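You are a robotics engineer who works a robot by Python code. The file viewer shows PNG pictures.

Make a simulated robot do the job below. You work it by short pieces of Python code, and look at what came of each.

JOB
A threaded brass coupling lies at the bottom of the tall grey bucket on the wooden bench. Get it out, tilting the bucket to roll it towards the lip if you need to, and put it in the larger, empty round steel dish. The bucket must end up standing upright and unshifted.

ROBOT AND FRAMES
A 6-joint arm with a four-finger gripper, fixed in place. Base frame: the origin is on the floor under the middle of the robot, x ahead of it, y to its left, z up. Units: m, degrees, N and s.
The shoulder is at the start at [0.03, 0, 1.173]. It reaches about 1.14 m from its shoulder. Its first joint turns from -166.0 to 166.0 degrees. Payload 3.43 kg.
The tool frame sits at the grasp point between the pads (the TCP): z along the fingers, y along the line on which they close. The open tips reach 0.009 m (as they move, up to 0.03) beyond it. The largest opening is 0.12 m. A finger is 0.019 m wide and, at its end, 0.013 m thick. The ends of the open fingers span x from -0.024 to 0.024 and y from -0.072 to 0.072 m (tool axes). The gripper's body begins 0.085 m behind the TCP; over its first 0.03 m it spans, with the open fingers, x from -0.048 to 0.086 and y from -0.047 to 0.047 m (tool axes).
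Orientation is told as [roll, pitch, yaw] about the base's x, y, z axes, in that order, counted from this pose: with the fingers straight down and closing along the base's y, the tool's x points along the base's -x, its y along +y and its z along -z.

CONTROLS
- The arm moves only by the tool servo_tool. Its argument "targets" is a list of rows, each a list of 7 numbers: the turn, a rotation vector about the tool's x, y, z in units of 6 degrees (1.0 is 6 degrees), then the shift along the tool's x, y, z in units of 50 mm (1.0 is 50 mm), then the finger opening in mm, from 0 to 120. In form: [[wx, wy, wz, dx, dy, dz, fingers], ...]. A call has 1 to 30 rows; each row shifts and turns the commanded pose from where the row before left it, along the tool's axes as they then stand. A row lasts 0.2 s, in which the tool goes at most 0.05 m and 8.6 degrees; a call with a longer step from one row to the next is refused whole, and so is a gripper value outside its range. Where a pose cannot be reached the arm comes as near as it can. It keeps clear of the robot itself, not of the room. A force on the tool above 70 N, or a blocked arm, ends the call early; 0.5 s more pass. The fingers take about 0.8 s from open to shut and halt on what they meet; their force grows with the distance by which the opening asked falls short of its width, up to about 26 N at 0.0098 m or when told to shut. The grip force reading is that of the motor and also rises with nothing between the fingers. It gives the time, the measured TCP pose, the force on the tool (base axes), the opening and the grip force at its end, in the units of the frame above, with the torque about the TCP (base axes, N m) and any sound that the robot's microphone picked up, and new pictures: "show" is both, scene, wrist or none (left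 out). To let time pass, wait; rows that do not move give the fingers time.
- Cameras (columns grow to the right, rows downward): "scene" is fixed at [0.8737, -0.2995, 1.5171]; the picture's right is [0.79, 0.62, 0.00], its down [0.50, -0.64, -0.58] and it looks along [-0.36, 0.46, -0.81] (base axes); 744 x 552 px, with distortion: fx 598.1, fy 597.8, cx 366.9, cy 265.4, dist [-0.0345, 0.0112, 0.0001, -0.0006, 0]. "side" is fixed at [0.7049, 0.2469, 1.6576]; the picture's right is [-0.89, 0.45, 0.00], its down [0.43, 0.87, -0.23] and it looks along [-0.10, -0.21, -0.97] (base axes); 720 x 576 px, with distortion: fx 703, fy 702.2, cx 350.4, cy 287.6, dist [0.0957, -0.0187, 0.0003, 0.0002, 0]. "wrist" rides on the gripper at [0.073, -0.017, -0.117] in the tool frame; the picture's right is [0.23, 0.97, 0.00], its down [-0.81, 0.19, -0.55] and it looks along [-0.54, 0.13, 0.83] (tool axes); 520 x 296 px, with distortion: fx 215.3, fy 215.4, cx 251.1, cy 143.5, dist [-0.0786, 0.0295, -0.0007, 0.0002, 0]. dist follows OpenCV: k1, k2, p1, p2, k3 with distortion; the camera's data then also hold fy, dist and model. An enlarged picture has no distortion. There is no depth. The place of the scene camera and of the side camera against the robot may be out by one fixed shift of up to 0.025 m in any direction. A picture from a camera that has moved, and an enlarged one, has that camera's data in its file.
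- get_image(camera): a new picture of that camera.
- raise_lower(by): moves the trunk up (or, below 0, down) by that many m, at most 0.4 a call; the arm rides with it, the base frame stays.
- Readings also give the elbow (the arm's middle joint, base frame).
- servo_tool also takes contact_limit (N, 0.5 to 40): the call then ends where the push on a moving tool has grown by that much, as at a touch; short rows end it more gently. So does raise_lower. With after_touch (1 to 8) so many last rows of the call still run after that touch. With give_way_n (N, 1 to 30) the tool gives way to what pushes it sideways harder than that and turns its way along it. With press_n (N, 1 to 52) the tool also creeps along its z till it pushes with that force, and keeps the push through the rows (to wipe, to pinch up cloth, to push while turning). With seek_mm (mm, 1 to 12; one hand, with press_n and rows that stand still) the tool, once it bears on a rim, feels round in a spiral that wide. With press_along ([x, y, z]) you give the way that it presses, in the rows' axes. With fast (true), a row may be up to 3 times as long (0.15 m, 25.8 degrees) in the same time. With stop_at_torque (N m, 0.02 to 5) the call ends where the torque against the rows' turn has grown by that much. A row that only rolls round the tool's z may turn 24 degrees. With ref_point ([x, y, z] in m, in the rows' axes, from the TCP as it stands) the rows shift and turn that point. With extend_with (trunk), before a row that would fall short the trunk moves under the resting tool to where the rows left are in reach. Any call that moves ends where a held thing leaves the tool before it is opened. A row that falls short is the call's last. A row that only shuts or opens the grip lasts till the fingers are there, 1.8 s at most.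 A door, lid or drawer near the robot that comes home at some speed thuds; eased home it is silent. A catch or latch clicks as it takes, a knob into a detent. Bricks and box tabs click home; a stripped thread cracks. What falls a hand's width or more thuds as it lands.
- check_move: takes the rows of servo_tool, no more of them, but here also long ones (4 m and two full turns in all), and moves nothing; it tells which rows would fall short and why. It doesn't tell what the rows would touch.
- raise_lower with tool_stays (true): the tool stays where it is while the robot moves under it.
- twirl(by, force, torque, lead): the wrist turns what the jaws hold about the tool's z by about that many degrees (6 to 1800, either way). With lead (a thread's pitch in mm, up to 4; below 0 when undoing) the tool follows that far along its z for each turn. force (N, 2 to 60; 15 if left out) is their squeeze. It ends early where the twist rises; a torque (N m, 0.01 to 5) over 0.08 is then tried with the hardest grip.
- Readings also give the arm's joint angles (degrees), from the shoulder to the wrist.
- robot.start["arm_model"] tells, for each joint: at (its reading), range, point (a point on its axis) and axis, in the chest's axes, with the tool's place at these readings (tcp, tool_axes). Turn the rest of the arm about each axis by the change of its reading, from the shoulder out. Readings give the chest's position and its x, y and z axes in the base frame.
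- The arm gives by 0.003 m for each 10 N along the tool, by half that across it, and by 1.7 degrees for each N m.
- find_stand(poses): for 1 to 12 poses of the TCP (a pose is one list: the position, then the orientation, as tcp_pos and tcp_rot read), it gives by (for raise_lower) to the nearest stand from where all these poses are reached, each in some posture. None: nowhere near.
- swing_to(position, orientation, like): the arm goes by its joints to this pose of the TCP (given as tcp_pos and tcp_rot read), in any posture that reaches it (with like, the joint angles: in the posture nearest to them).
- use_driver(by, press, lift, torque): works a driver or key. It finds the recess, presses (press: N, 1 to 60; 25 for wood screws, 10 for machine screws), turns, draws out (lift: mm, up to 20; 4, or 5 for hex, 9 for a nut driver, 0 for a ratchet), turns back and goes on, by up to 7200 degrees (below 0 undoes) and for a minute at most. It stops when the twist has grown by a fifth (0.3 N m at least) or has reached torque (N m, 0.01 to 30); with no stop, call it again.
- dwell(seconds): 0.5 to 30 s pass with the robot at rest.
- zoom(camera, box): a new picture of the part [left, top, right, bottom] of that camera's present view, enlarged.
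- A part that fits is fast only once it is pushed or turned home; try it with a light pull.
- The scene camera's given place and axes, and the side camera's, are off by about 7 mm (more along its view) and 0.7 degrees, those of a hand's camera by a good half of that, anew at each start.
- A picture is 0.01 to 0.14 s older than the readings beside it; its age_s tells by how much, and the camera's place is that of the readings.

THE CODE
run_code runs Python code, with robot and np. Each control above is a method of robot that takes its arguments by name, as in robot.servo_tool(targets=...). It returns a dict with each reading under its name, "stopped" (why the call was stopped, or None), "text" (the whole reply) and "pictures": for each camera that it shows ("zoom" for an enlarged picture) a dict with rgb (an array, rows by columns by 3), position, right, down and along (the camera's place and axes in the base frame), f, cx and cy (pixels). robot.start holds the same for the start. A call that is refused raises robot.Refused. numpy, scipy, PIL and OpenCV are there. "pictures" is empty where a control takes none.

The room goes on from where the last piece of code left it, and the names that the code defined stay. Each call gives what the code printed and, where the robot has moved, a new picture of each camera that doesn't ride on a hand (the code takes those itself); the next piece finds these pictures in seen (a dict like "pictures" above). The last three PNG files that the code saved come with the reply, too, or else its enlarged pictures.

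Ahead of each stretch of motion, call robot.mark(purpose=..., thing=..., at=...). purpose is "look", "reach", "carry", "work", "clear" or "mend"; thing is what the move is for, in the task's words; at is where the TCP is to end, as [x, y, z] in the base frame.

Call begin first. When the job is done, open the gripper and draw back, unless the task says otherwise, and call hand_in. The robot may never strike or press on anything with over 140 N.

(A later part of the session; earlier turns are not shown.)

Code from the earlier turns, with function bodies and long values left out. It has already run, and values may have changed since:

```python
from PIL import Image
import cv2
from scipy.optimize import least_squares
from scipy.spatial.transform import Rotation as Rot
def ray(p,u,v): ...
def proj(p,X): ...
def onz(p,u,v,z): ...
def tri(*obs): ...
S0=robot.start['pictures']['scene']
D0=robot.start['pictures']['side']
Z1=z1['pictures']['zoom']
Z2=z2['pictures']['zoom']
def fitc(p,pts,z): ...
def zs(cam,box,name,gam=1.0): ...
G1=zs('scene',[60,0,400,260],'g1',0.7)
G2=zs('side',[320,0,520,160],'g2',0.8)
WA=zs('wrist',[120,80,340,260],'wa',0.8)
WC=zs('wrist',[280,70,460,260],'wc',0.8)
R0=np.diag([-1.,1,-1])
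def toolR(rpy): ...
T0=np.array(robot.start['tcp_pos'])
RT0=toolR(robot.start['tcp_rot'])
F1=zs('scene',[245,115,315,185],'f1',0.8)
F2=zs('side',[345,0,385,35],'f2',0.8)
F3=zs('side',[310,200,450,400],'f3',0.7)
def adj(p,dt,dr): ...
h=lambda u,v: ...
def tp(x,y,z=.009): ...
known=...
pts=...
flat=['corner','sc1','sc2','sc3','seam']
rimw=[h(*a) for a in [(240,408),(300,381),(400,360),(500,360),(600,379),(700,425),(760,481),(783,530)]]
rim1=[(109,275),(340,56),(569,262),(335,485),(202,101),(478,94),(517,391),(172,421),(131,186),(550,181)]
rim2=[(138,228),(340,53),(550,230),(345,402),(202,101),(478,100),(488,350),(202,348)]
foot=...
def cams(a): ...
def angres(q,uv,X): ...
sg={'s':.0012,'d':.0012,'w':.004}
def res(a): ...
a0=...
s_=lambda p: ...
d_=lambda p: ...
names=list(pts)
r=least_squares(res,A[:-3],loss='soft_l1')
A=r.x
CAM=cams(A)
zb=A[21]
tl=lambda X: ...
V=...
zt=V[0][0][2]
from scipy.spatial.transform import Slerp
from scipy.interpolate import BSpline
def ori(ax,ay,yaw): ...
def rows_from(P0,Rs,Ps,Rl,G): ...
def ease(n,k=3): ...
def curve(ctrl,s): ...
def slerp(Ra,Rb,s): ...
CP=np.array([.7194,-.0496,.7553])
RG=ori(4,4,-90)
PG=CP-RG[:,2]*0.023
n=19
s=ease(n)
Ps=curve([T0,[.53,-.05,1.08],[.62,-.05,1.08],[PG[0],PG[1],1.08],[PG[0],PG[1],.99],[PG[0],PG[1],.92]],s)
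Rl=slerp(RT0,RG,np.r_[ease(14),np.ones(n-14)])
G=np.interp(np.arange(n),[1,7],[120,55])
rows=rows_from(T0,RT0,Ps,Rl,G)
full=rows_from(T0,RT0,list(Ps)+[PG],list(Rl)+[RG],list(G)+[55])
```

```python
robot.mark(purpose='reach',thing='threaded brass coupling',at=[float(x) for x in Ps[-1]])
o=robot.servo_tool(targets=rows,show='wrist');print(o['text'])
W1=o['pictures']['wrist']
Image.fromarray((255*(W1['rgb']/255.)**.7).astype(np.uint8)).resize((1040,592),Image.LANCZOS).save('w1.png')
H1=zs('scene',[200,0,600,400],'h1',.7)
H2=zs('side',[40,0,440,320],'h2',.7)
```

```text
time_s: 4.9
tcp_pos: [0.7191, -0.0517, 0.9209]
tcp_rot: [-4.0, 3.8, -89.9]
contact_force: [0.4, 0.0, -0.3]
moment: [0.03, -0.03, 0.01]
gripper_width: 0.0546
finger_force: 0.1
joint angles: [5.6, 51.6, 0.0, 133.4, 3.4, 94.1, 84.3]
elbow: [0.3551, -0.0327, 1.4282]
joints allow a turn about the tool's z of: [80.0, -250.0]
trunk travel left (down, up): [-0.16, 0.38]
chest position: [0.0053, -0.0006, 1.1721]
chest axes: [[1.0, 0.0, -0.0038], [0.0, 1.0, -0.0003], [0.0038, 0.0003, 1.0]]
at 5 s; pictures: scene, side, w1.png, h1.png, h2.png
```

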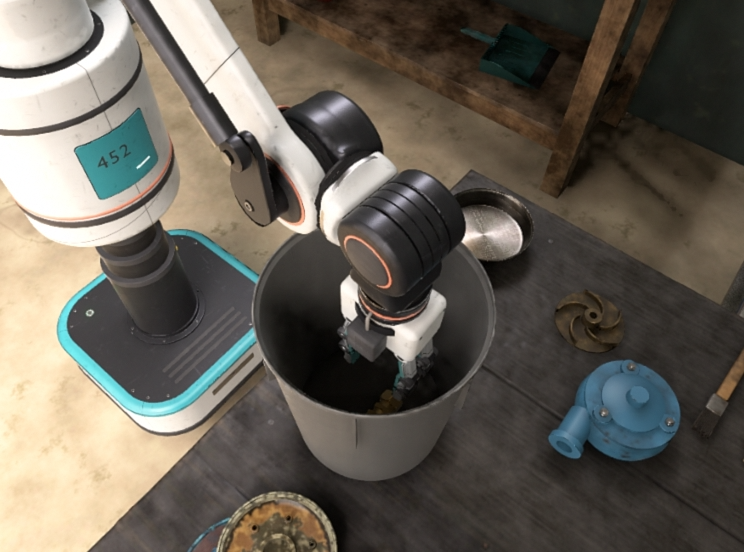

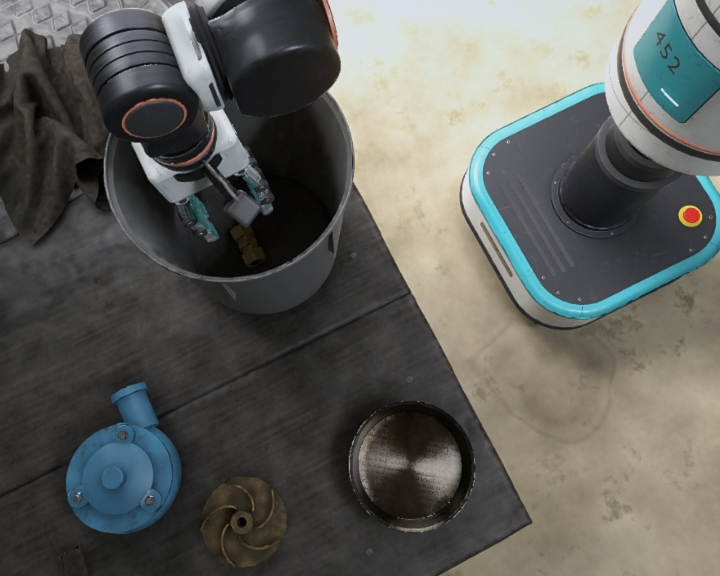

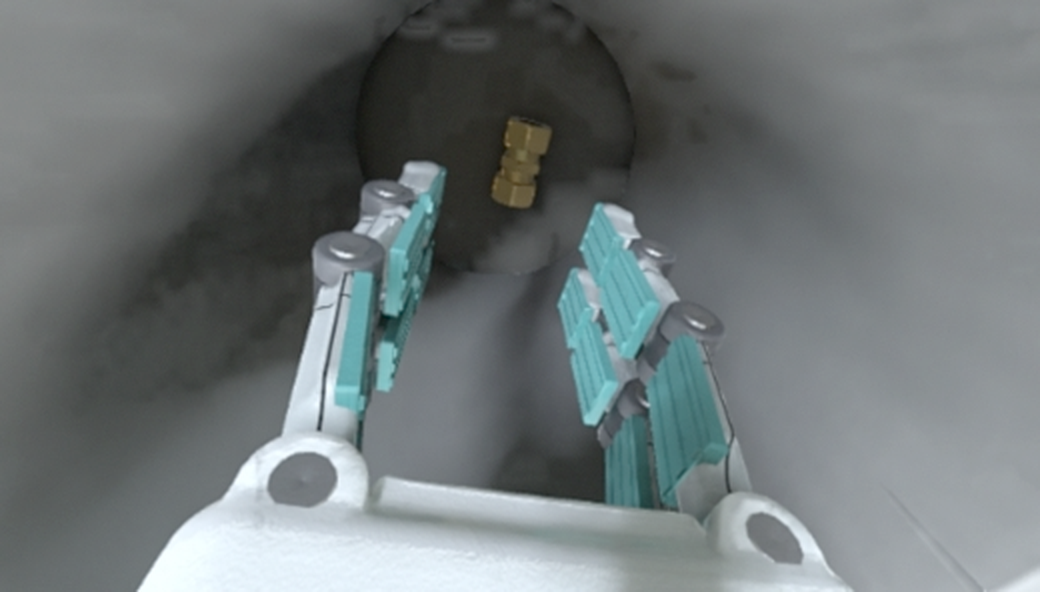

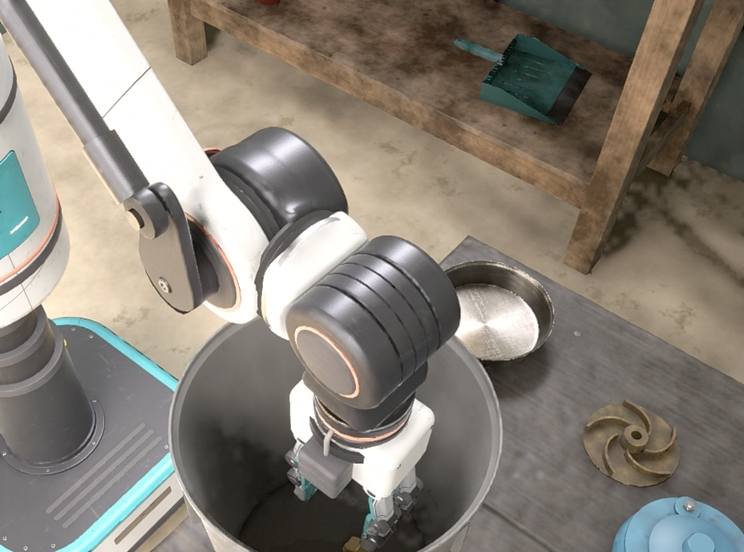

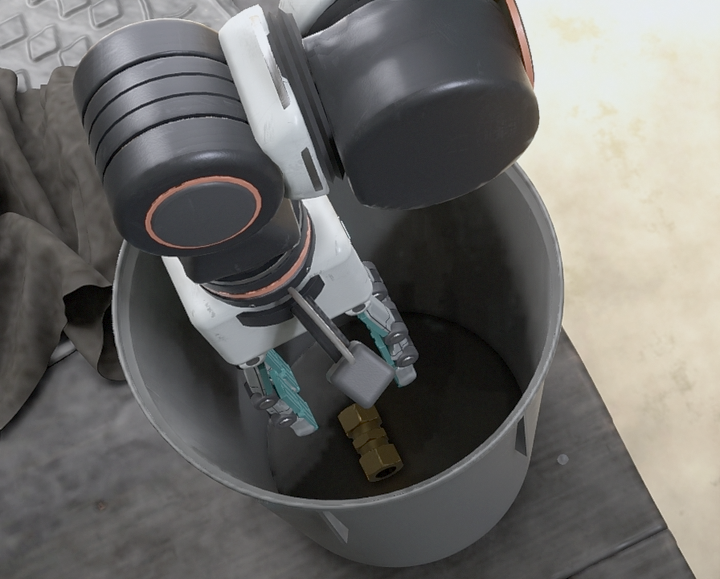

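```python
T1=np.array(o['tcp_pos']);RT1=toolR(o['tcp_rot'])
def wristframe(T,Rt):
    Wc=T-.243*Rt[:,2];e=np.array([Wc[0]-.033,Wc[1]+.001,0]);e/=np.linalg.norm(e);l=np.cross([0,0,1],e)
    return Wc,Wc-.1*e,e,l
Wc,Fe,e,l=wristframe(T1,RT1);print(Wc,Fe)
def online(p,uv,P,d):
    oo,rr=ray(p,*uv);t=np.linalg.lstsq(np.c_[d,-rr],oo-P,rcond=None)[0];return t[0],P+d*t[0]-oo-rr*t[1]
print('bolt',online(s_(H1),(163,285),Fe,l))
ax6=np.cross(e,RT1[:,2]);ax6/=np.linalg.norm(ax6);print(ax6)
print('cap-',online(s_(H1),(325,364),Wc,ax6),'cap+',online(d_(H2),(204,213),Wc,ax6),'drum+',online(d_(H2),(445,150),Fe,l))
K1=zs('scene',[200,70,480,310],'k1',.6)
K2=zs('side',[60,0,360,160],'k2',.55)
w_=lambda p:adj(p,*CAM['w'])
WZ=zs('wrist',[215,50,305,115],'wz',.6)
print(proj(WZ,CP), proj(WZ,[[.7199,-.0246,.7711],[.7183,-.0746,.7711]]))
```

```text
[ 0.7361 -0.0677  1.1628] [ 0.6365 -0.0583  1.1628]
bolt (np.float64(-0.06379724777160659), array([-0.0009,  0.0001,  0.0007]))
[0.0943 0.9938 0.0593]
cap- (np.float64(-0.03818311104354375), array([-0.0023,  0.0002,  0.0011])) cap+ (np.float64(0.037953962581220385), array([ 0.0004, -0.    ,  0.    ])) drum+ (np.float64(0.045490399605473096), array([ 0.0008, -0.0001, -0.0001]))
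[[252.3127 136.0156]] [[276.1277  58.2297]
 [226.3183 230.3503]]
at 5 s; pictures: k1.png, k2.png, wz.png
```

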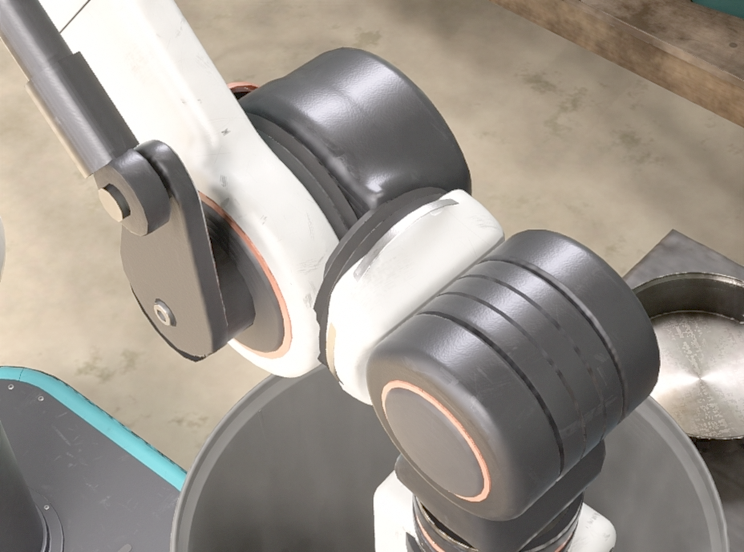

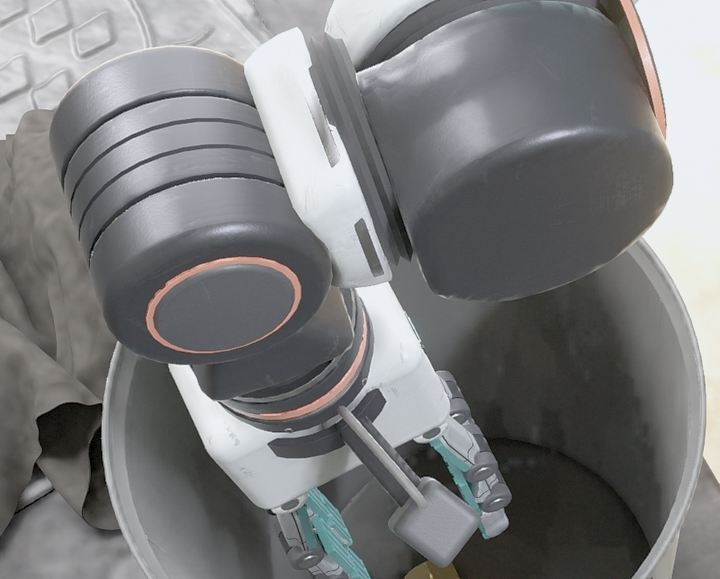

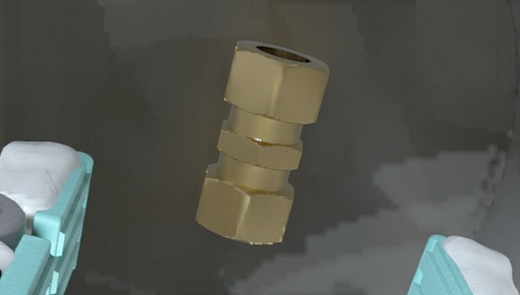

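```python
def circ(c,ax,r,n=72):
    a=np.cross(ax,[.3,.2,.9]);a/=np.linalg.norm(a);b=np.cross(ax,a);t=np.linspace(0,2*np.pi,n)
    return c+r*(np.outer(np.cos(t),a)+np.outer(np.sin(t),b))
import itertools
def parts(T,Rt):
    Wc,Fe,e,l=wristframe(T,Rt);a6=np.cross(e,Rt[:,2]);a6/=np.linalg.norm(a6)
    box=lambda xs,ys,zs_:T+np.array(list(itertools.product(xs,ys,zs_)))@Rt.T
    return {'pitch':np.vstack([circ(Wc+a6*t,a6,.035) for t in(-.036,.036)]),
     'drum':np.vstack([circ(Fe+l*t,l,.038) for t in(-.008,.045)]),
     'cap':circ(Fe-e*.046+l*.018,e,.022),
     'fore':np.vstack([circ(Fe+l*t,l,.040) for t in(-.040,-.015)]),
     'crank':np.vstack([circ(Fe+l*t,l,.02) for t in(-.064,-.045)]),
     'cam':box([.06,.089],[-.032,-.003],[-.112,-.14]),
     'body':box([-.048,.03],[-.047,.047],[-.085,-.14])}
PP=parts(T1,RT1)
for nm,p,f in(('k1',K1,s_),('k2',K2,d_)):
    im=np.array(Image.open(nm+'.png'))
    for (k,X),col in zip(PP.items(),[(255,0,0),(0,255,0),(255,255,0),(0,0,255),(255,0,255),(255,0,0),(0,255,255)]):
        for uv in proj(f(p),X): cv2.circle(im,tuple(int(x) for x in uv),2 if len(X)>8 else 3,col,-1)
    Image.fromarray(im).save(nm+'o.png')
BC=A[22:24];ZR=A[24]+.002
Ww=w_(W1)
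print('floor circle',fitc(Ww,[h(*a) for a in [(357,125),(380,45),(410,12),(580,15),(620,70),(635,140),(500,274),(365,175)]],.742))
print('ridge by wrist',onz(w_(WZ),283,66,.7711),onz(w_(WZ),236,238,.7711), tri((w_(WZ),283,66),(d_(ZZ0),387,377),(s_(ZZ1),457,239)))
def clear(X):
    rr=np.linalg.norm(X[:,:2]-BC,axis=1);zz=X[:,2]
    rin=.095+(.112-.095)*(zz-.742)/(ZR-.742)
    return np.where(zz<ZR,rin-rr,np.hypot(rr-np.clip(rr,.112,.12),zz-ZR)).min()
for ax in(0,1,2,4):
  for ay in(4,6,7,8,9,10):
    Rg=ori(ax,ay,-90);Pg=CP-Rg[:,2]*.022
    print(ax,ay,{k:round(clear(X)*1000) for k,X in parts(Pg,Rg).items()})
# finger tip reach now
for uv,y in(((445,168),-.0273),((598,204),.0273),((574,268),.0273),((557,303),.0273)):
    oo,rr=ray(Ww,*h(*uv));oo=RT1.T@(oo-T1);rr=RT1.T@rr;print(oo+rr*(y-oo[1])/rr[1],oo+rr*((.024 if uv[1]<250 else -.005 if uv[1]<280 else -.024)-oo[0])/rr[0])
```

```text
floor circle (array([ 0.7019, -0.0511,  0.0961]), np.float64(0.001))
ridge by wrist [ 0.7222 -0.0278  0.7711] [ 0.7215 -0.0778  0.7711] (array([ 0.7206, -0.0257,  0.7732]), [0.00224768757805475, 0.0018599968838569948, 0.0006678025621300434])
0 4 {'pitch': 30, 'drum': 3, 'cap': -3, 'fore': 5, 'crank': 12, 'cam': 11, 'body': 14}
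0 6 {'pitch': 21, 'drum': 10, 'cap': 5, 'fore': 14, 'crank': 19, 'cam': 10, 'body': 9}
0 7 {'pitch': 17, 'drum': 14, 'cap': 9, 'fore': 18, 'crank': 22, 'cam': 9, 'body': 7}
0 8 {'pitch': 13, 'drum': 18, 'cap': 13, 'fore': 22, 'crank': 26, 'cam': 8, 'body': 4}
0 9 {'pitch': 8, 'drum': 21, 'cap': 17, 'fore': 26, 'crank': 29, 'cam': 7, 'body': 2}
0 10 {'pitch': 4, 'drum': 25, 'cap': 21, 'fore': 30, 'crank': 32, 'cam': 6, 'body': 0}
1 4 {'pitch': 30, 'drum': 5, 'cap': -1, 'fore': 4, 'crank': 9, 'cam': 14, 'body': 13}
1 6 {'pitch': 22, 'drum': 13, 'cap': 7, 'fore': 12, 'crank': 16, 'cam': 12, 'body': 8}
1 7 {'pitch': 18, 'drum': 16, 'cap': 11, 'fore': 16, 'crank': 20, 'cam': 11, 'body': 6}
1 8 {'pitch': 14, 'drum': 20, 'cap': 15, 'fore': 21, 'crank': 23, 'cam': 10, 'body': 3}
1 9 {'pitch': 10, 'drum': 24, 'cap': 19, 'fore': 25, 'crank': 26, 'cam': 10, 'body': 1}
1 10 {'pitch': 5, 'drum': 27, 'cap': 23, 'fore': 29, 'crank': 29, 'cam': 9, 'body': -2}
2 4 {'pitch': 28, 'drum': 7, 'cap': 1, 'fore': 3, 'crank': 7, 'cam': 16, 'body': 11}
2 6 {'pitch': 20, 'drum': 15, 'cap': 9, 'fore': 11, 'crank': 14, 'cam': 14, 'body': 6}
2 7 {'pitch': 16, 'drum': 19, 'cap': 13, 'fore': 15, 'crank': 17, 'cam': 14, 'body': 4}
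2 8 {'pitch': 12, 'drum': 22, 'cap': 17, 'fore': 19, 'crank': 20, 'cam': 13, 'body': 2}
2 9 {'pitch': 8, 'drum': 26, 'cap': 21, 'fore': 23, 'crank': 23, 'cam': 12, 'body': -1}
2 10 {'pitch': 4, 'drum': 30, 'cap': 25, 'fore': 27, 'crank': 26, 'cam': 11, 'body': -3}
4 4 {'pitch': 22, 'drum': 11, 'cap': 4, 'fore': 0, 'crank': 2, 'cam': 21, 'body': 8}
4 6 {'pitch': 15, 'drum': 19, 'cap': 12, 'fore': 7, 'crank': 8, 'cam': 19, 'body': 3}
4 7 {'pitch': 11, 'drum': 23, 'cap': 16, 'fore': 11, 'crank': 11, 'cam': 18, 'body': 1}
4 8 {'pitch': 7, 'drum': 27, 'cap': 21, 'fore': 15, 'crank': 14, 'cam': 17, 'body': -1}
4 9 {'pitch': 3, 'drum': 31, 'cap': 25, 'fore': 19, 'crank': 17, 'cam': 16, 'body': -3}
4 10 {'pitch': 0, 'drum': 34, 'cap': 29, 'fore': 23, 'crank': 20, 'cam': 15, 'body': -6}
[ 0.014  -0.0273  0.0465] [ 0.024  -0.0256  0.0178]
[0.0231 0.0273 0.0192] [0.024  0.0264 0.0165]
[-0.0032  0.0273  0.0191] [-0.005   0.0284  0.0225]
[-0.0231  0.0273  0.0237] [-0.024   0.0277  0.0251]
at 5 s; pictures: k1o.png, k2o.png
```

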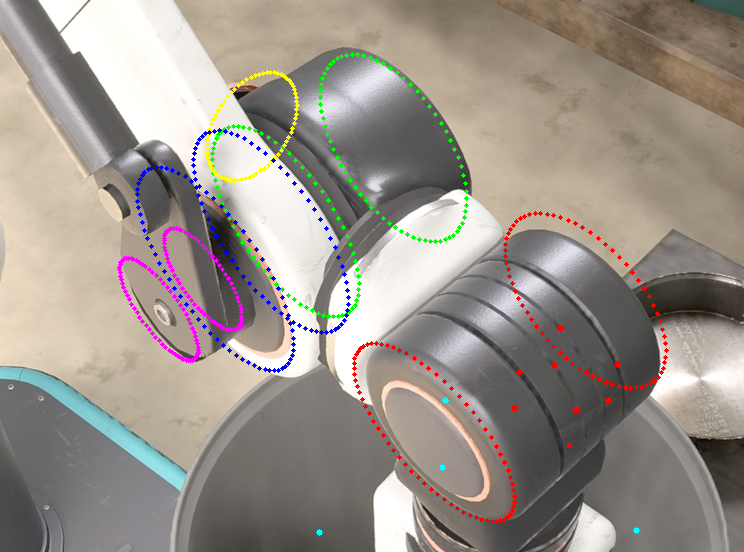

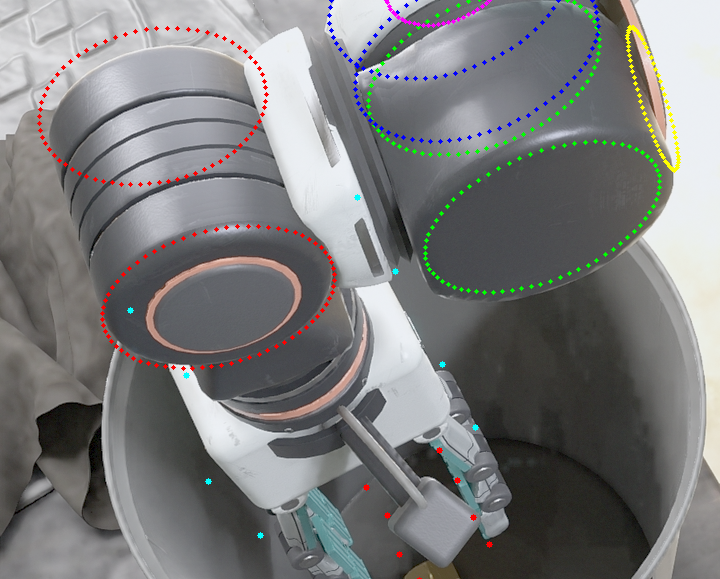

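```python
def parts(T,Rt):
    Wc,Fe,e,l=wristframe(T,Rt);a6=np.cross(e,Rt[:,2]);a6/=np.linalg.norm(a6)
    box=lambda xs,ys,zs_:T+np.array(list(itertools.product(xs,ys,zs_)))@Rt.T
    up=-e*np.sin(np.radians(45))+np.array([0,0,1])*np.cos(np.radians(45))
    return {'pitch':np.vstack([circ(Wc+a6*t,a6,.035) for t in(-.036,.036)]),
     'drum':np.vstack([circ(Fe+l*t,l,.042) for t in(-.008,.045)]),
     'cap':circ(Fe-e*.047,e,.028),
     'fore':np.vstack([circ(Fe+l*t+up*k,l,.042 if k==0 else .03) for t in(-.040,-.015) for k in(0,.02,.04,.06)]),
     'crank':np.vstack([circ(Fe+l*t,l,.022) for t in(-.066,-.045)]),
     'cam':box([.06,.089],[-.032,-.003],[-.112,-.14]),
     'body':np.vstack([box([-.029,.029],[-.047,.047],[-.085,-.14]),box([-.048],[-.017,.017],[-.095,-.13])])}
for uv,x,y in(((317,428),.024,.0273),((399,387),.024,-.0273)):
    print(online(d_(H2),uv,T1+RT1@[x,y,0],RT1[:,2]))
CP=np.array([.7206,-.051,.756]);BC=np.array([.7005,-.0505])
for ax in(1,2,3):
  for ay in(6,6.5,7,7.5):
    Rg=ori(ax,ay,-90);Pg=CP-Rg[:,2]*.018
    print(ax,ay,{k:round(clear(X)*1000) for k,X in parts(Pg,Rg).items()})
Q1=zs('side',[170,170,290,260],'q1',.6);Q2=zs('scene',[325,320,445,410],'q2',.6)
for nm,p,f in(('q1',Q1,d_),('q2',Q2,s_)):
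    im=np.array(Image.open(nm+'.png'))
    for zt,col in((.02,(255,0,0)),(.025,(255,255,0)),(.03,(0,0,255))):
        for uv in proj(f(p),[T1+RT1@[x,y,zt] for x in(-.024,.024) for y in(-.0273,.0273)]): cv2.circle(im,tuple(int(x) for x in uv),2,col,-1)
    Image.fromarray(im).save(nm+'.png')
```

```text
(np.float64(0.027132817086162535), array([-0.0007, -0.0002,  0.    ]))
(np.float64(0.028224551824842348), array([ 0.0004,  0.    , -0.    ]))
1 6 {'pitch': 22, 'drum': 9, 'cap': 9, 'fore': 10, 'crank': 12, 'cam': 13, 'body': 16}
1 6.5 {'pitch': 20, 'drum': 10, 'cap': 11, 'fore': 12, 'crank': 14, 'cam': 12, 'body': 15}
1 7 {'pitch': 18, 'drum': 12, 'cap': 13, 'fore': 14, 'crank': 16, 'cam': 12, 'body': 14}
1 7.5 {'pitch': 16, 'drum': 14, 'cap': 15, 'fore': 15, 'crank': 17, 'cam': 11, 'body': 12}
2 6 {'pitch': 19, 'drum': 11, 'cap': 8, 'fore': 8, 'crank': 10, 'cam': 15, 'body': 15}
2 6.5 {'pitch': 18, 'drum': 12, 'cap': 10, 'fore': 10, 'crank': 11, 'cam': 15, 'body': 14}
2 7 {'pitch': 16, 'drum': 14, 'cap': 12, 'fore': 12, 'crank': 13, 'cam': 14, 'body': 13}
2 7.5 {'pitch': 14, 'drum': 16, 'cap': 14, 'fore': 14, 'crank': 15, 'cam': 14, 'body': 11}
3 6 {'pitch': 17, 'drum': 12, 'cap': 7, 'fore': 7, 'crank': 7, 'cam': 17, 'body': 14}
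3 6.5 {'pitch': 15, 'drum': 14, 'cap': 9, 'fore': 8, 'crank': 9, 'cam': 17, 'body': 13}
3 7 {'pitch': 13, 'drum': 16, 'cap': 11, 'fore': 10, 'crank': 10, 'cam': 16, 'body': 12}
3 7.5 {'pitch': 11, 'drum': 18, 'cap': 13, 'fore': 12, 'crank': 12, 'cam': 16, 'body': 10}
at 5 s; pictures: q1.png, q2.png
```

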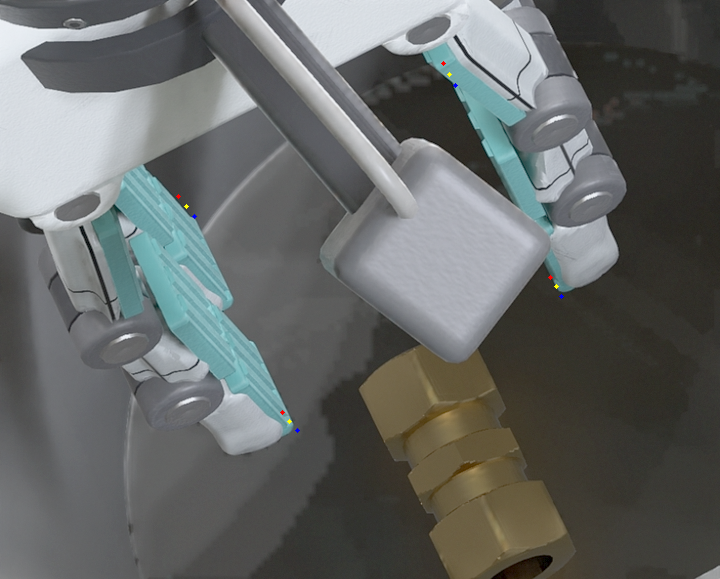

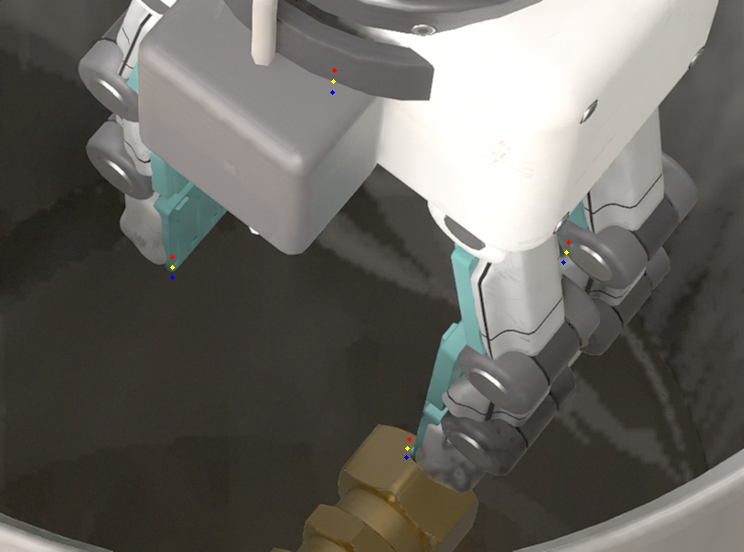

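```python
RG2=ori(1.7,7,-90);PG2=CP-RG2[:,2]*.022;print(PG2)
PA=PG2+[-.001,0,.028]
n=8;s=ease(n);Ps=curve([T1,PA],s)
rows=rows_from(T1,RT1,Ps,slerp(RT1,RG2,s*1.3),np.interp(np.arange(n),[0,1],[55,50]))
robot.mark(purpose='reach',thing='threaded brass coupling',at=[float(x) for x in PA])
o=robot.servo_tool(targets=rows,show='wrist');print(o['text'])
W2=o['pictures']['wrist'];T2=np.array(o['tcp_pos']);RT2=toolR(o['tcp_rot'])
WZ2=zs('wrist',[170,50,350,170],'wz',.6)
im=Image.open('wz.png');im.resize((im.width*2,im.height*2),Image.LANCZOS).save('wz.png')
H1b=zs('scene',[220,150,540,450],'h1',.7)
H2b=zs('side',[70,20,400,320],'h2',.7)
```

```text
[ 0.7233 -0.0516  0.7778]
time_s: 6.9
tcp_pos: [0.7232, -0.0529, 0.8059]
tcp_rot: [-6.8, 1.9, -90.1]
contact_force: [-0.3, 0.4, 0.0]
moment: [0.02, -0.01, 0.01]
gripper_width: 0.0496
finger_force: 0.0
joint angles: [4.7, 65.0, 0.0, 140.9, 1.2, 96.6, 85.3]
elbow: [0.406, -0.0313, 1.3461]
joints allow a turn about the tool's z of: [80.0, -250.0]
trunk travel left (down, up): [-0.16, 0.38]
chest position: [0.0057, -0.0006, 1.1721]
chest axes: [[1.0, 0.0, -0.0042], [0.0, 1.0, -0.0003], [0.0042, 0.0003, 1.0]]
at 7 s; pictures: scene, side, wz.png, h1.png, h2.png
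```

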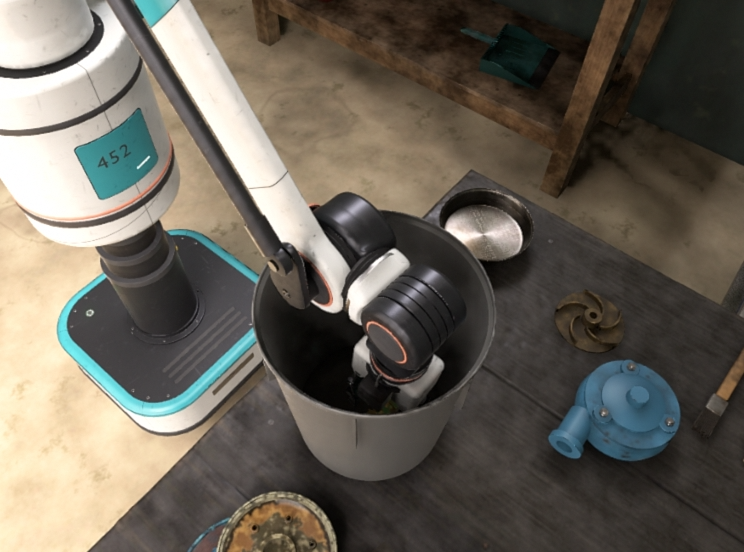

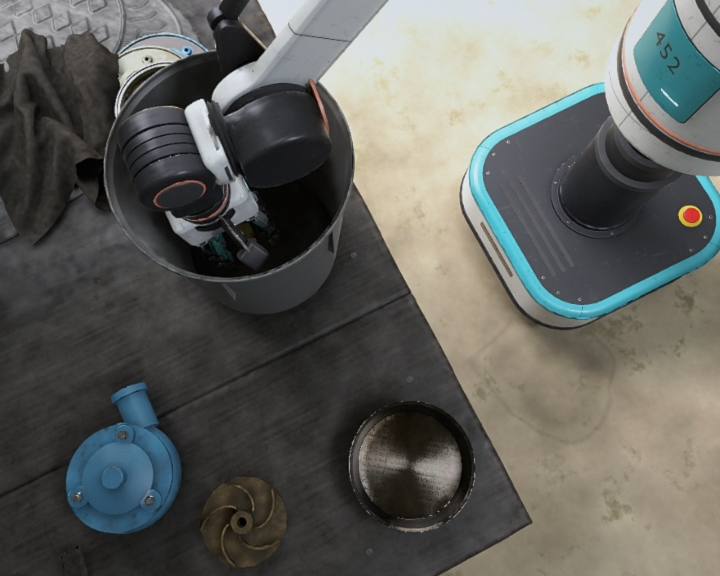

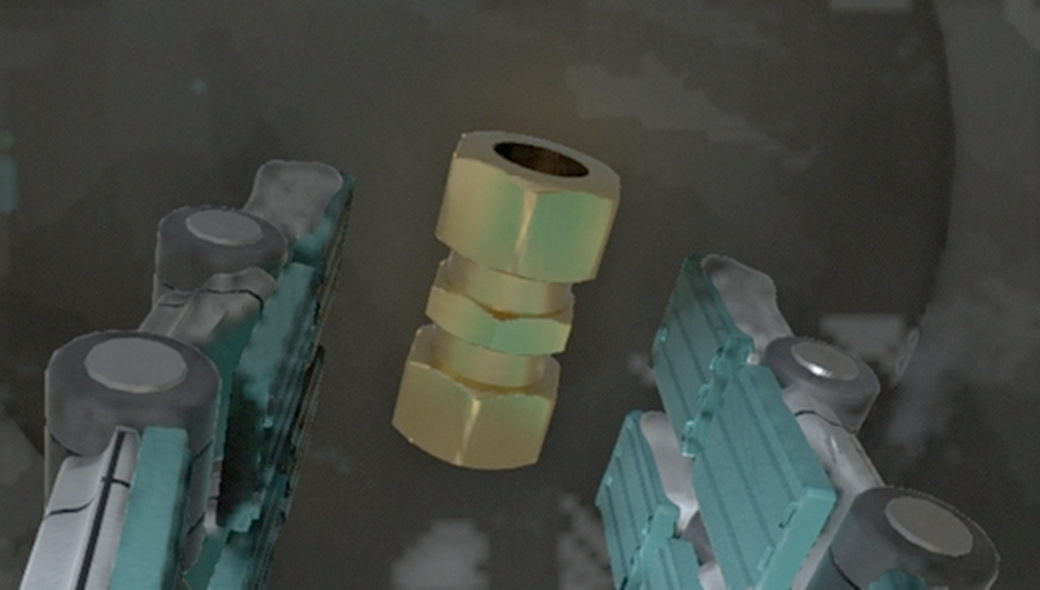

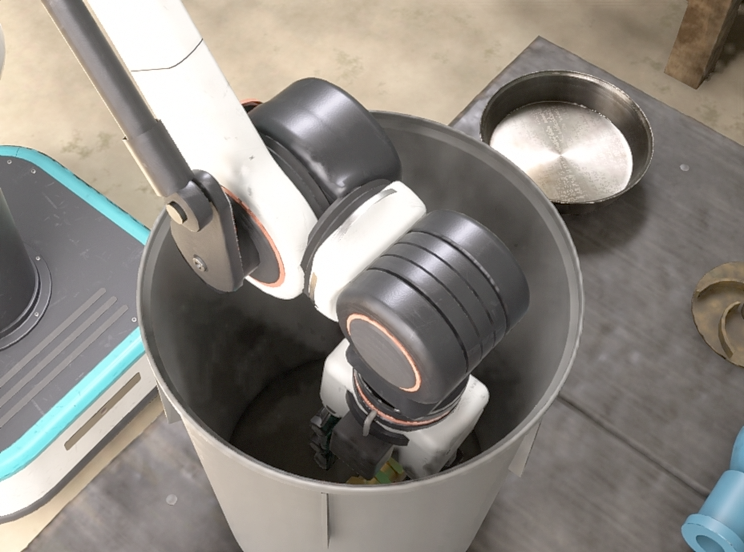

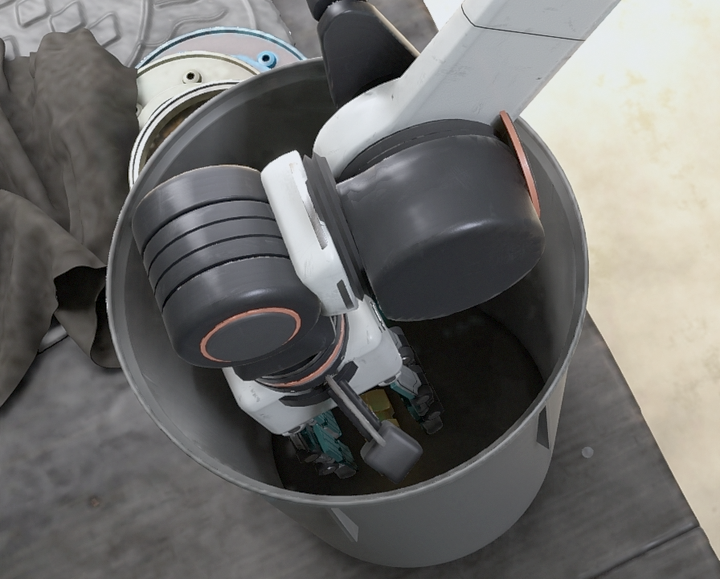

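```python
def wadj(p,Rt):
    M=Rt@RT0.T;return adj(p,M@CAM['w'][0],M@CAM['w'][1])
qa=wadj(WZ,RT1);qb=wadj(WZ2,RT2)
for z in(.768,.771,.774):
    a,b=onz(qb,*h(532,192),z),onz(qb,*h(460,465),z);print(z,a,b,np.linalg.norm(a-b),np.linalg.norm(onz(qb,*h(455,157),z-.008)-onz(qb,*h(617,200),z-.008)))
print(tri((qa,283,66),(qb,*h(532,192))),tri((qa,236,238),(qb,*h(460,465))),tri((qb,*h(532,192)),(s_(ZZ1),457,239)))
print('tips',proj(qb,[T2+RT2@[x,y,.028] for x in(.024,-.024) for y in(-.0248,.0248)])*2)
Wc,Fe,e,l=wristframe(T2,RT2);print(online(s_(H1b),(199,264),Fe,l))
print({k:round(clear(X)*1000) for k,X in parts(PG2,RG2).items()})
```

```text
0.768 [ 0.7197 -0.0276  0.768 ] [ 0.72   -0.0784  0.768 ] 0.0508325483316408 0.026947748352633957
0.771 [ 0.7197 -0.0267  0.771 ] [ 0.7199 -0.0766  0.771 ] 0.04987143628284373 0.026462692515751146
0.774 [ 0.7197 -0.0259  0.774 ] [ 0.7199 -0.0748  0.774 ] 0.048910324234046655 0.02597763667886845
(array([ 0.7199, -0.0252,  0.7765]), [0.00025127583388269377, 0.00025127583388242125]) (array([ 0.7198, -0.0755,  0.7728]), [0.00014159837232486757, 0.00014159837232483188]) (array([ 0.7199, -0.0258,  0.7738]), [0.0002414759063412325, 0.000241475906341267])
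tips [[358.8591 176.6279]
 [689.2677 252.0673]
 [310.7067 451.8867]
 [595.1129 506.9163]]
(np.float64(-0.062308277111836834), array([-0.0005,  0.    ,  0.0003]))
{'pitch': 16, 'drum': 15, 'cap': 13, 'fore': 13, 'crank': 15, 'cam': 14, 'body': 13}
at 7 s; pictures: none, as the robot has not moved
```

```python
CP=np.array([.7199,-.0512,.7563]);PG2=CP-RG2[:,2]*.022
n=4;s=ease(n,2);rows=rows_from(T2,RT2,curve([T2,PG2],s),[RT2]*n,[50]*n)
robot.mark(purpose='reach',thing='threaded brass coupling',at=[float(x) for x in PG2])
o=robot.servo_tool(targets=rows,contact_limit=3);print(o['stopped'],o['text'])
if not o['stopped']:
    o=robot.servo_tool(targets=[[0,0,0,0,0,0,12]],show='wrist');print(o['stopped'],o['text'])
WZ3=zs('wrist',[170,60,350,180],'wz',.6)
im=Image.open('wz.png');im.resize((im.width*2,im.height*2),Image.LANCZOS).save('wz.png')
```

```text
None time_s: 8.4
tcp_pos: [0.7219, -0.0517, 0.7785]
tcp_rot: [-6.8, 1.9, -90.1]
contact_force: [0.4, 0.0, -0.1]
moment: [-0.01, 0.01, -0.01]
gripper_width: 0.0496
finger_force: 0.0
joint angles: [4.7, 68.0, 0.0, 142.7, 1.3, 96.6, 85.4]
elbow: [0.4132, -0.032, 1.3288]
joints allow a turn about the tool's z of: [80.0, -250.0]
trunk travel left (down, up): [-0.16, 0.38]
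chest position: [0.0058, -0.0005, 1.1721]
chest axes: [[1.0, 0.0, -0.0042], [0.0, 1.0, -0.0003], [0.0042, 0.0003, 1.0]]
None time_s: 8.9
tcp_pos: [0.7225, -0.0515, 0.7778]
tcp_rot: [-6.8, 1.7, -90.2]
contact_force: [0.4, 0.1, 0.2]
mean force: [-0.08, -0.32, 0.34]
moment: [-0.01, 0.01, 0.01]
gripper_width: 0.0304
finger_force: 26.1
joint angles: [4.7, 68.1, 0.0, 142.6, 1.2, 96.7, 85.4]
elbow: [0.4159, -0.0313, 1.3279]
joints allow a turn about the tool's z of: [80.0, -250.0]
trunk travel left (down, up): [-0.16, 0.38]
chest position: [0.0057, -0.0005, 1.1721]
chest axes: [[1.0, 0.0, -0.0042], [0.0, 1.0, -0.0003], [0.0042, 0.0003, 1.0]]
at 9 s; pictures: scene, side, wz.png
```

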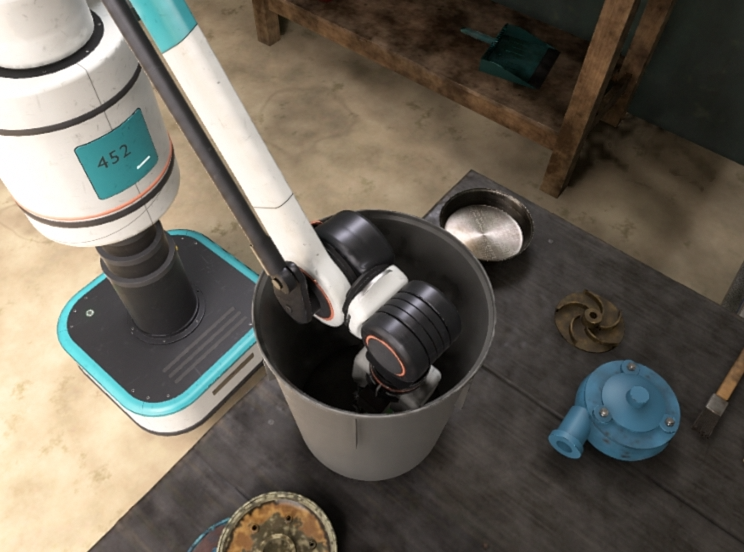

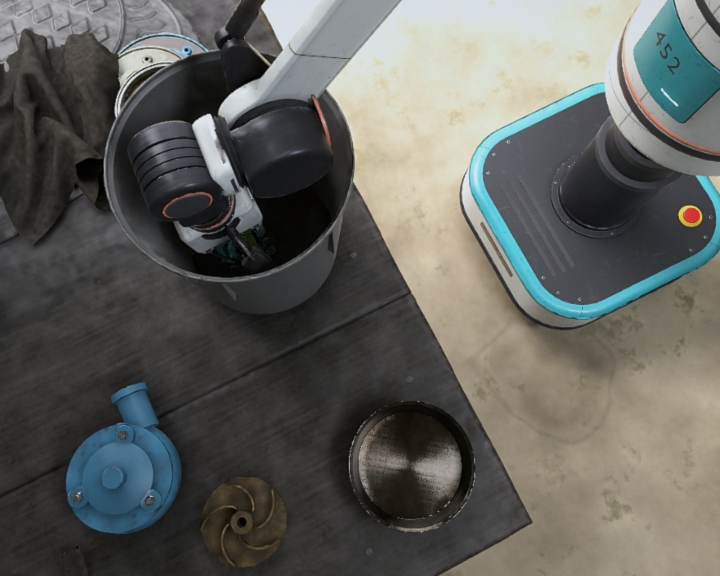

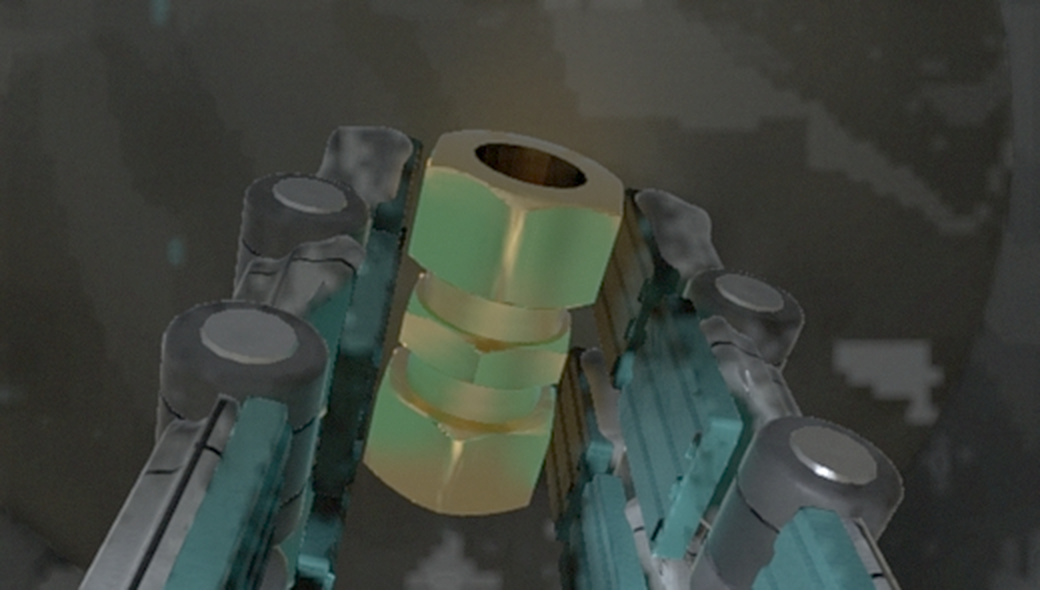

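```python
T3=np.array(o['tcp_pos']);RT3=toolR(o['tcp_rot'])
for z in(.742,.746,.75,.754):
    print(z,fitc(d_(ZZ2),[(128,275),(295,104),(464,275),(295,447),(175,157),(415,395)],z),fitc(s_(Z2),[(465,80),(520,43),(565,53),(598,95),(485,53),(585,125)],z))
DC=tri((d_(ZZ2),297,275),(s_(Z2),532,94))[0];print(DC)
RD=ori(0,0,-90);PD=np.array([DC[0],DC[1],.812])
n=30;s=ease(n,4)
Ps=curve([T3,[.721,-.0515,.98],[.719,-.0515,1.09],[.70,.07,1.09],[PD[0],PD[1],1.09],[PD[0],PD[1],.86],PD],s)
Rl=slerp(RT3,RD,(s-.08)/.45)
rows=rows_from(T3,RT3,Ps,Rl,[12]*n)
def clr2(X):
    rr=np.linalg.norm(X[:,:2]-BC,axis=1);zz=X[:,2];rin=.095+.017*(zz-.742)/(ZR-.742)
    return np.where(zz<ZR,np.maximum(rin-rr,rr-.125),np.hypot(rr-np.clip(rr,.112,.12),zz-ZR)).min()
for P,Rr in zip(Ps,Rl):
    cp=P+np.array(list(itertools.product([-.026,.026],[-.03,.03],[0,.038])))@Rr.T
    print(P,round(1000*min(clr2(X) for X in parts(P,Rr).values())),round(1000*clr2(cp)))
print(robot.check_move(targets=rows)['text'])
```

```text
0.742 (array([0.6582, 0.2909, 0.0633]), np.float64(0.0006)) (array([0.654 , 0.3014, 0.0628]), np.float64(0.0014))
0.746 (array([0.6585, 0.2907, 0.063 ]), np.float64(0.0006)) (array([0.6553, 0.2983, 0.0624]), np.float64(0.0014))
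0.75 (array([0.6587, 0.2905, 0.0627]), np.float64(0.0006)) (array([0.6565, 0.2951, 0.0621]), np.float64(0.0014))
0.754 (array([0.659 , 0.2903, 0.0624]), np.float64(0.0006)) (array([0.6578, 0.2919, 0.0618]), np.float64(0.0014))
[0.6594 0.2916 0.7518]
[ 0.7224 -0.0515  0.7859] 13 39
[ 0.7223 -0.0515  0.8021] 15 40
[ 0.7221 -0.0515  0.8263] 17 42
[ 0.7219 -0.0515  0.8587] 19 44
[ 0.7216 -0.0515  0.8911] 22 47
[ 0.7213 -0.0515  0.9234] 29 49
[ 0.721  -0.0515  0.9558] 41 51
[ 0.7207 -0.0515  0.9881] 68 54
[ 0.7202 -0.0515  1.0205] 99 56
[ 0.7194 -0.0496  1.0527] 131 58
[ 0.7162 -0.0326  1.0792] 156 59
[ 0.7114 -0.0027  1.0894] 165 50
[0.7063 0.0293 1.09  ] 165 42
[0.701  0.0612 1.09  ] 166 47
[0.6955 0.0931 1.09  ] 166 43
[0.6898 0.1249 1.09  ] 169 53
[0.6841 0.1568 1.09  ] 177 75
[0.6783 0.1886 1.0898] 190 103
[0.6725 0.2201 1.0855] 200 130
[0.6671 0.2494 1.0732] 207 156
[0.6629 0.2723 1.051 ] 207 177
[0.6605 0.2857 1.0218] 201 185
[0.6595 0.2911 0.99  ] 190 191
[0.6594 0.2916 0.9576] 180 191
[0.6594 0.2916 0.9253] 175 191
[0.6594 0.2916 0.8929] 170 191
[0.6594 0.2916 0.8605] 159 191
[0.6594 0.2916 0.8363] 149 191
[0.6594 0.2916 0.8201] 145 191
[0.6594 0.2916 0.812 ] 143 191
every row is in reach
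at 9 s; pictures: scene, side
```

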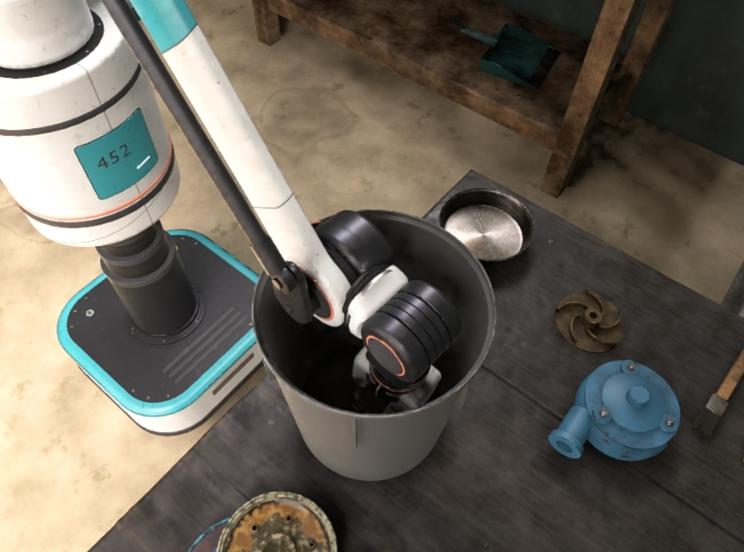

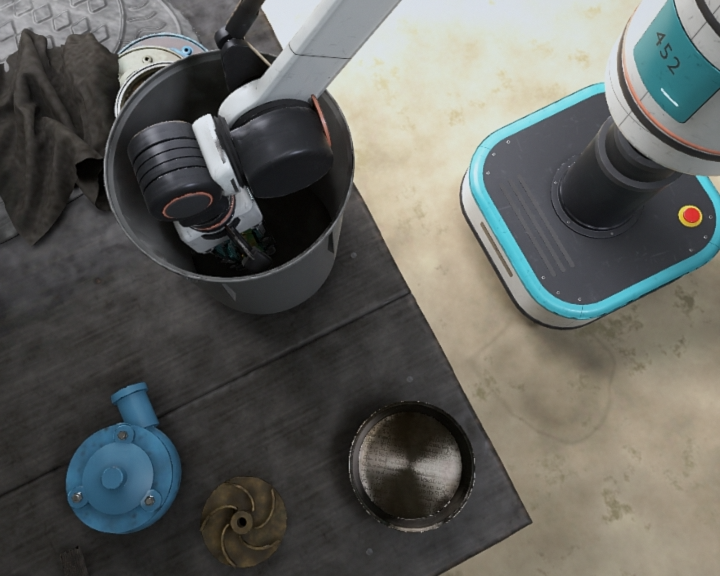

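```python
RD=ori(1.7,0,-90);Rl=slerp(RT3,RD,(s-.08)/.45)
rows=rows_from(T3,RT3,Ps,Rl,[12]*n)
robot.mark(purpose='carry',thing='threaded brass coupling',at=[float(x) for x in PD])
o=robot.servo_tool(targets=rows,show='wrist');print(o['stopped'],o['text'])
W4=o['pictures']['wrist'];T4=np.array(o['tcp_pos']);RT4=toolR(o['tcp_rot'])
Image.fromarray(W4['rgb']).resize((1040,592),Image.LANCZOS).save('w1.png')
E1=zs('scene',[410,150,570,280],'e1',.8)
```

```text
None time_s: 15.3
tcp_pos: [0.6583, 0.2929, 0.8134]
tcp_rot: [-0.2, 1.8, -89.9]
contact_force: [1.0, 0.5, 0.5]
moment: [0.01, -0.01, 0.0]
gripper_width: 0.0304
finger_force: 25.3
joint angles: [-24.4, 61.1, 0.0, 144.8, 1.7, 89.1, 114.2]
elbow: [0.3606, 0.1479, 1.3724]
joints allow a turn about the tool's z of: [50.0, -280.0]
trunk travel left (down, up): [-0.16, 0.38]
chest position: [0.0043, 0.003, 1.1731]
chest axes: [[1.0, 0.0, -0.0038], [0.0, 1.0, -0.0021], [0.0038, 0.0021, 1.0]]
at 15 s; pictures: scene, side, w1.png, e1.png
```

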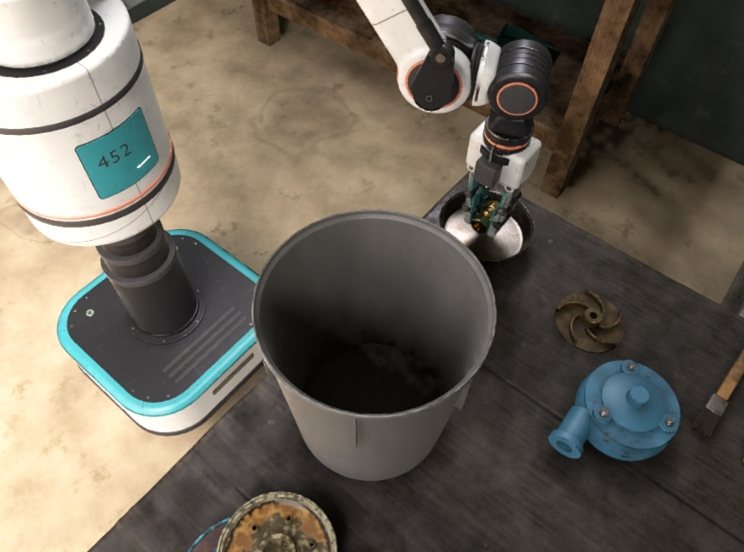

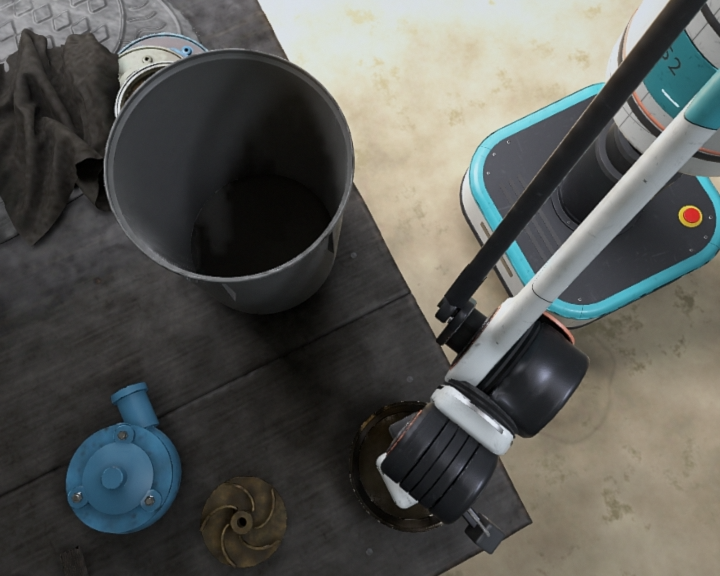

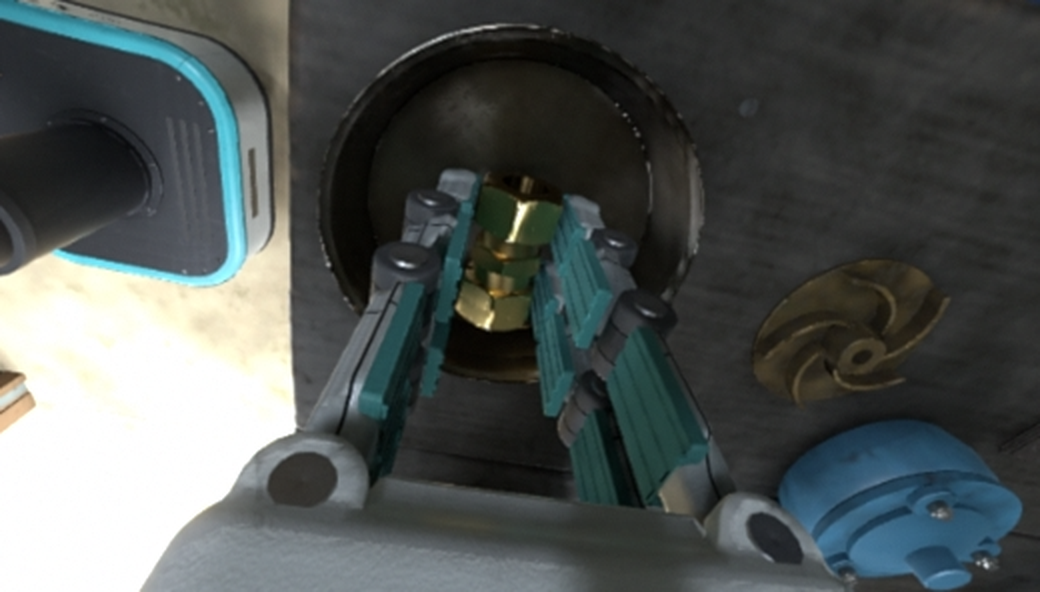

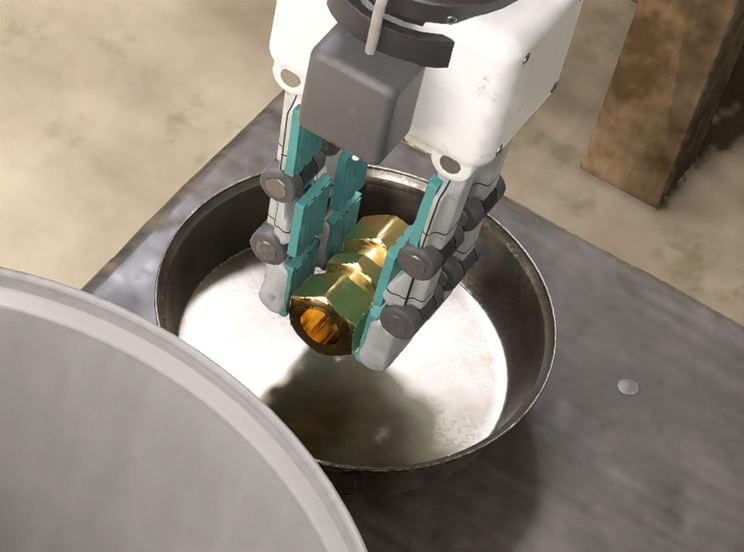

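```python
dz=np.cumsum([.005,.005,.005,.003]+[.0025]*8)
Ps=T4-np.outer(dz,[0,0,1])
rows=rows_from(T4,RT4,Ps,[RT4]*len(Ps),[12]*len(Ps))
robot.mark(purpose='carry',thing='threaded brass coupling',at=[float(T4[0]),float(T4[1]),0.787])
o=robot.servo_tool(targets=rows,contact_limit=2.5);print(o['stopped'],o['text'])
E2=zs('scene',[410,150,570,280],'e1',.8)
```

```text
stopped in row 9: the force on the tool changed by as much as was asked; the commanded pose now lies on the row's line, as far along as the tool got time_s: 17.5
tcp_pos: [0.658, 0.2939, 0.7885]
tcp_rot: [-0.2, 1.8, -89.9]
contact_force: [-0.3, 0.4, -0.5]
moment: [-0.01, 0.03, -0.02]
gripper_width: 0.0304
finger_force: 25.7
joint angles: [-24.4, 63.9, 0.0, 146.5, 1.7, 89.1, 114.3]
elbow: [0.3689, 0.1537, 1.3553]
joints allow a turn about the tool's z of: [50.0, -280.0]
trunk travel left (down, up): [-0.16, 0.38]
chest position: [0.0043, 0.003, 1.1731]
chest axes: [[1.0, 0.0, -0.0037], [0.0, 1.0, -0.0021], [0.0037, 0.0021, 1.0]]
stopped in row 9: the force on the tool changed by as much as was asked; the commanded pose now lies on the row's line, as far along as the tool got
at 18 s; pictures: scene, side, e1.png
```

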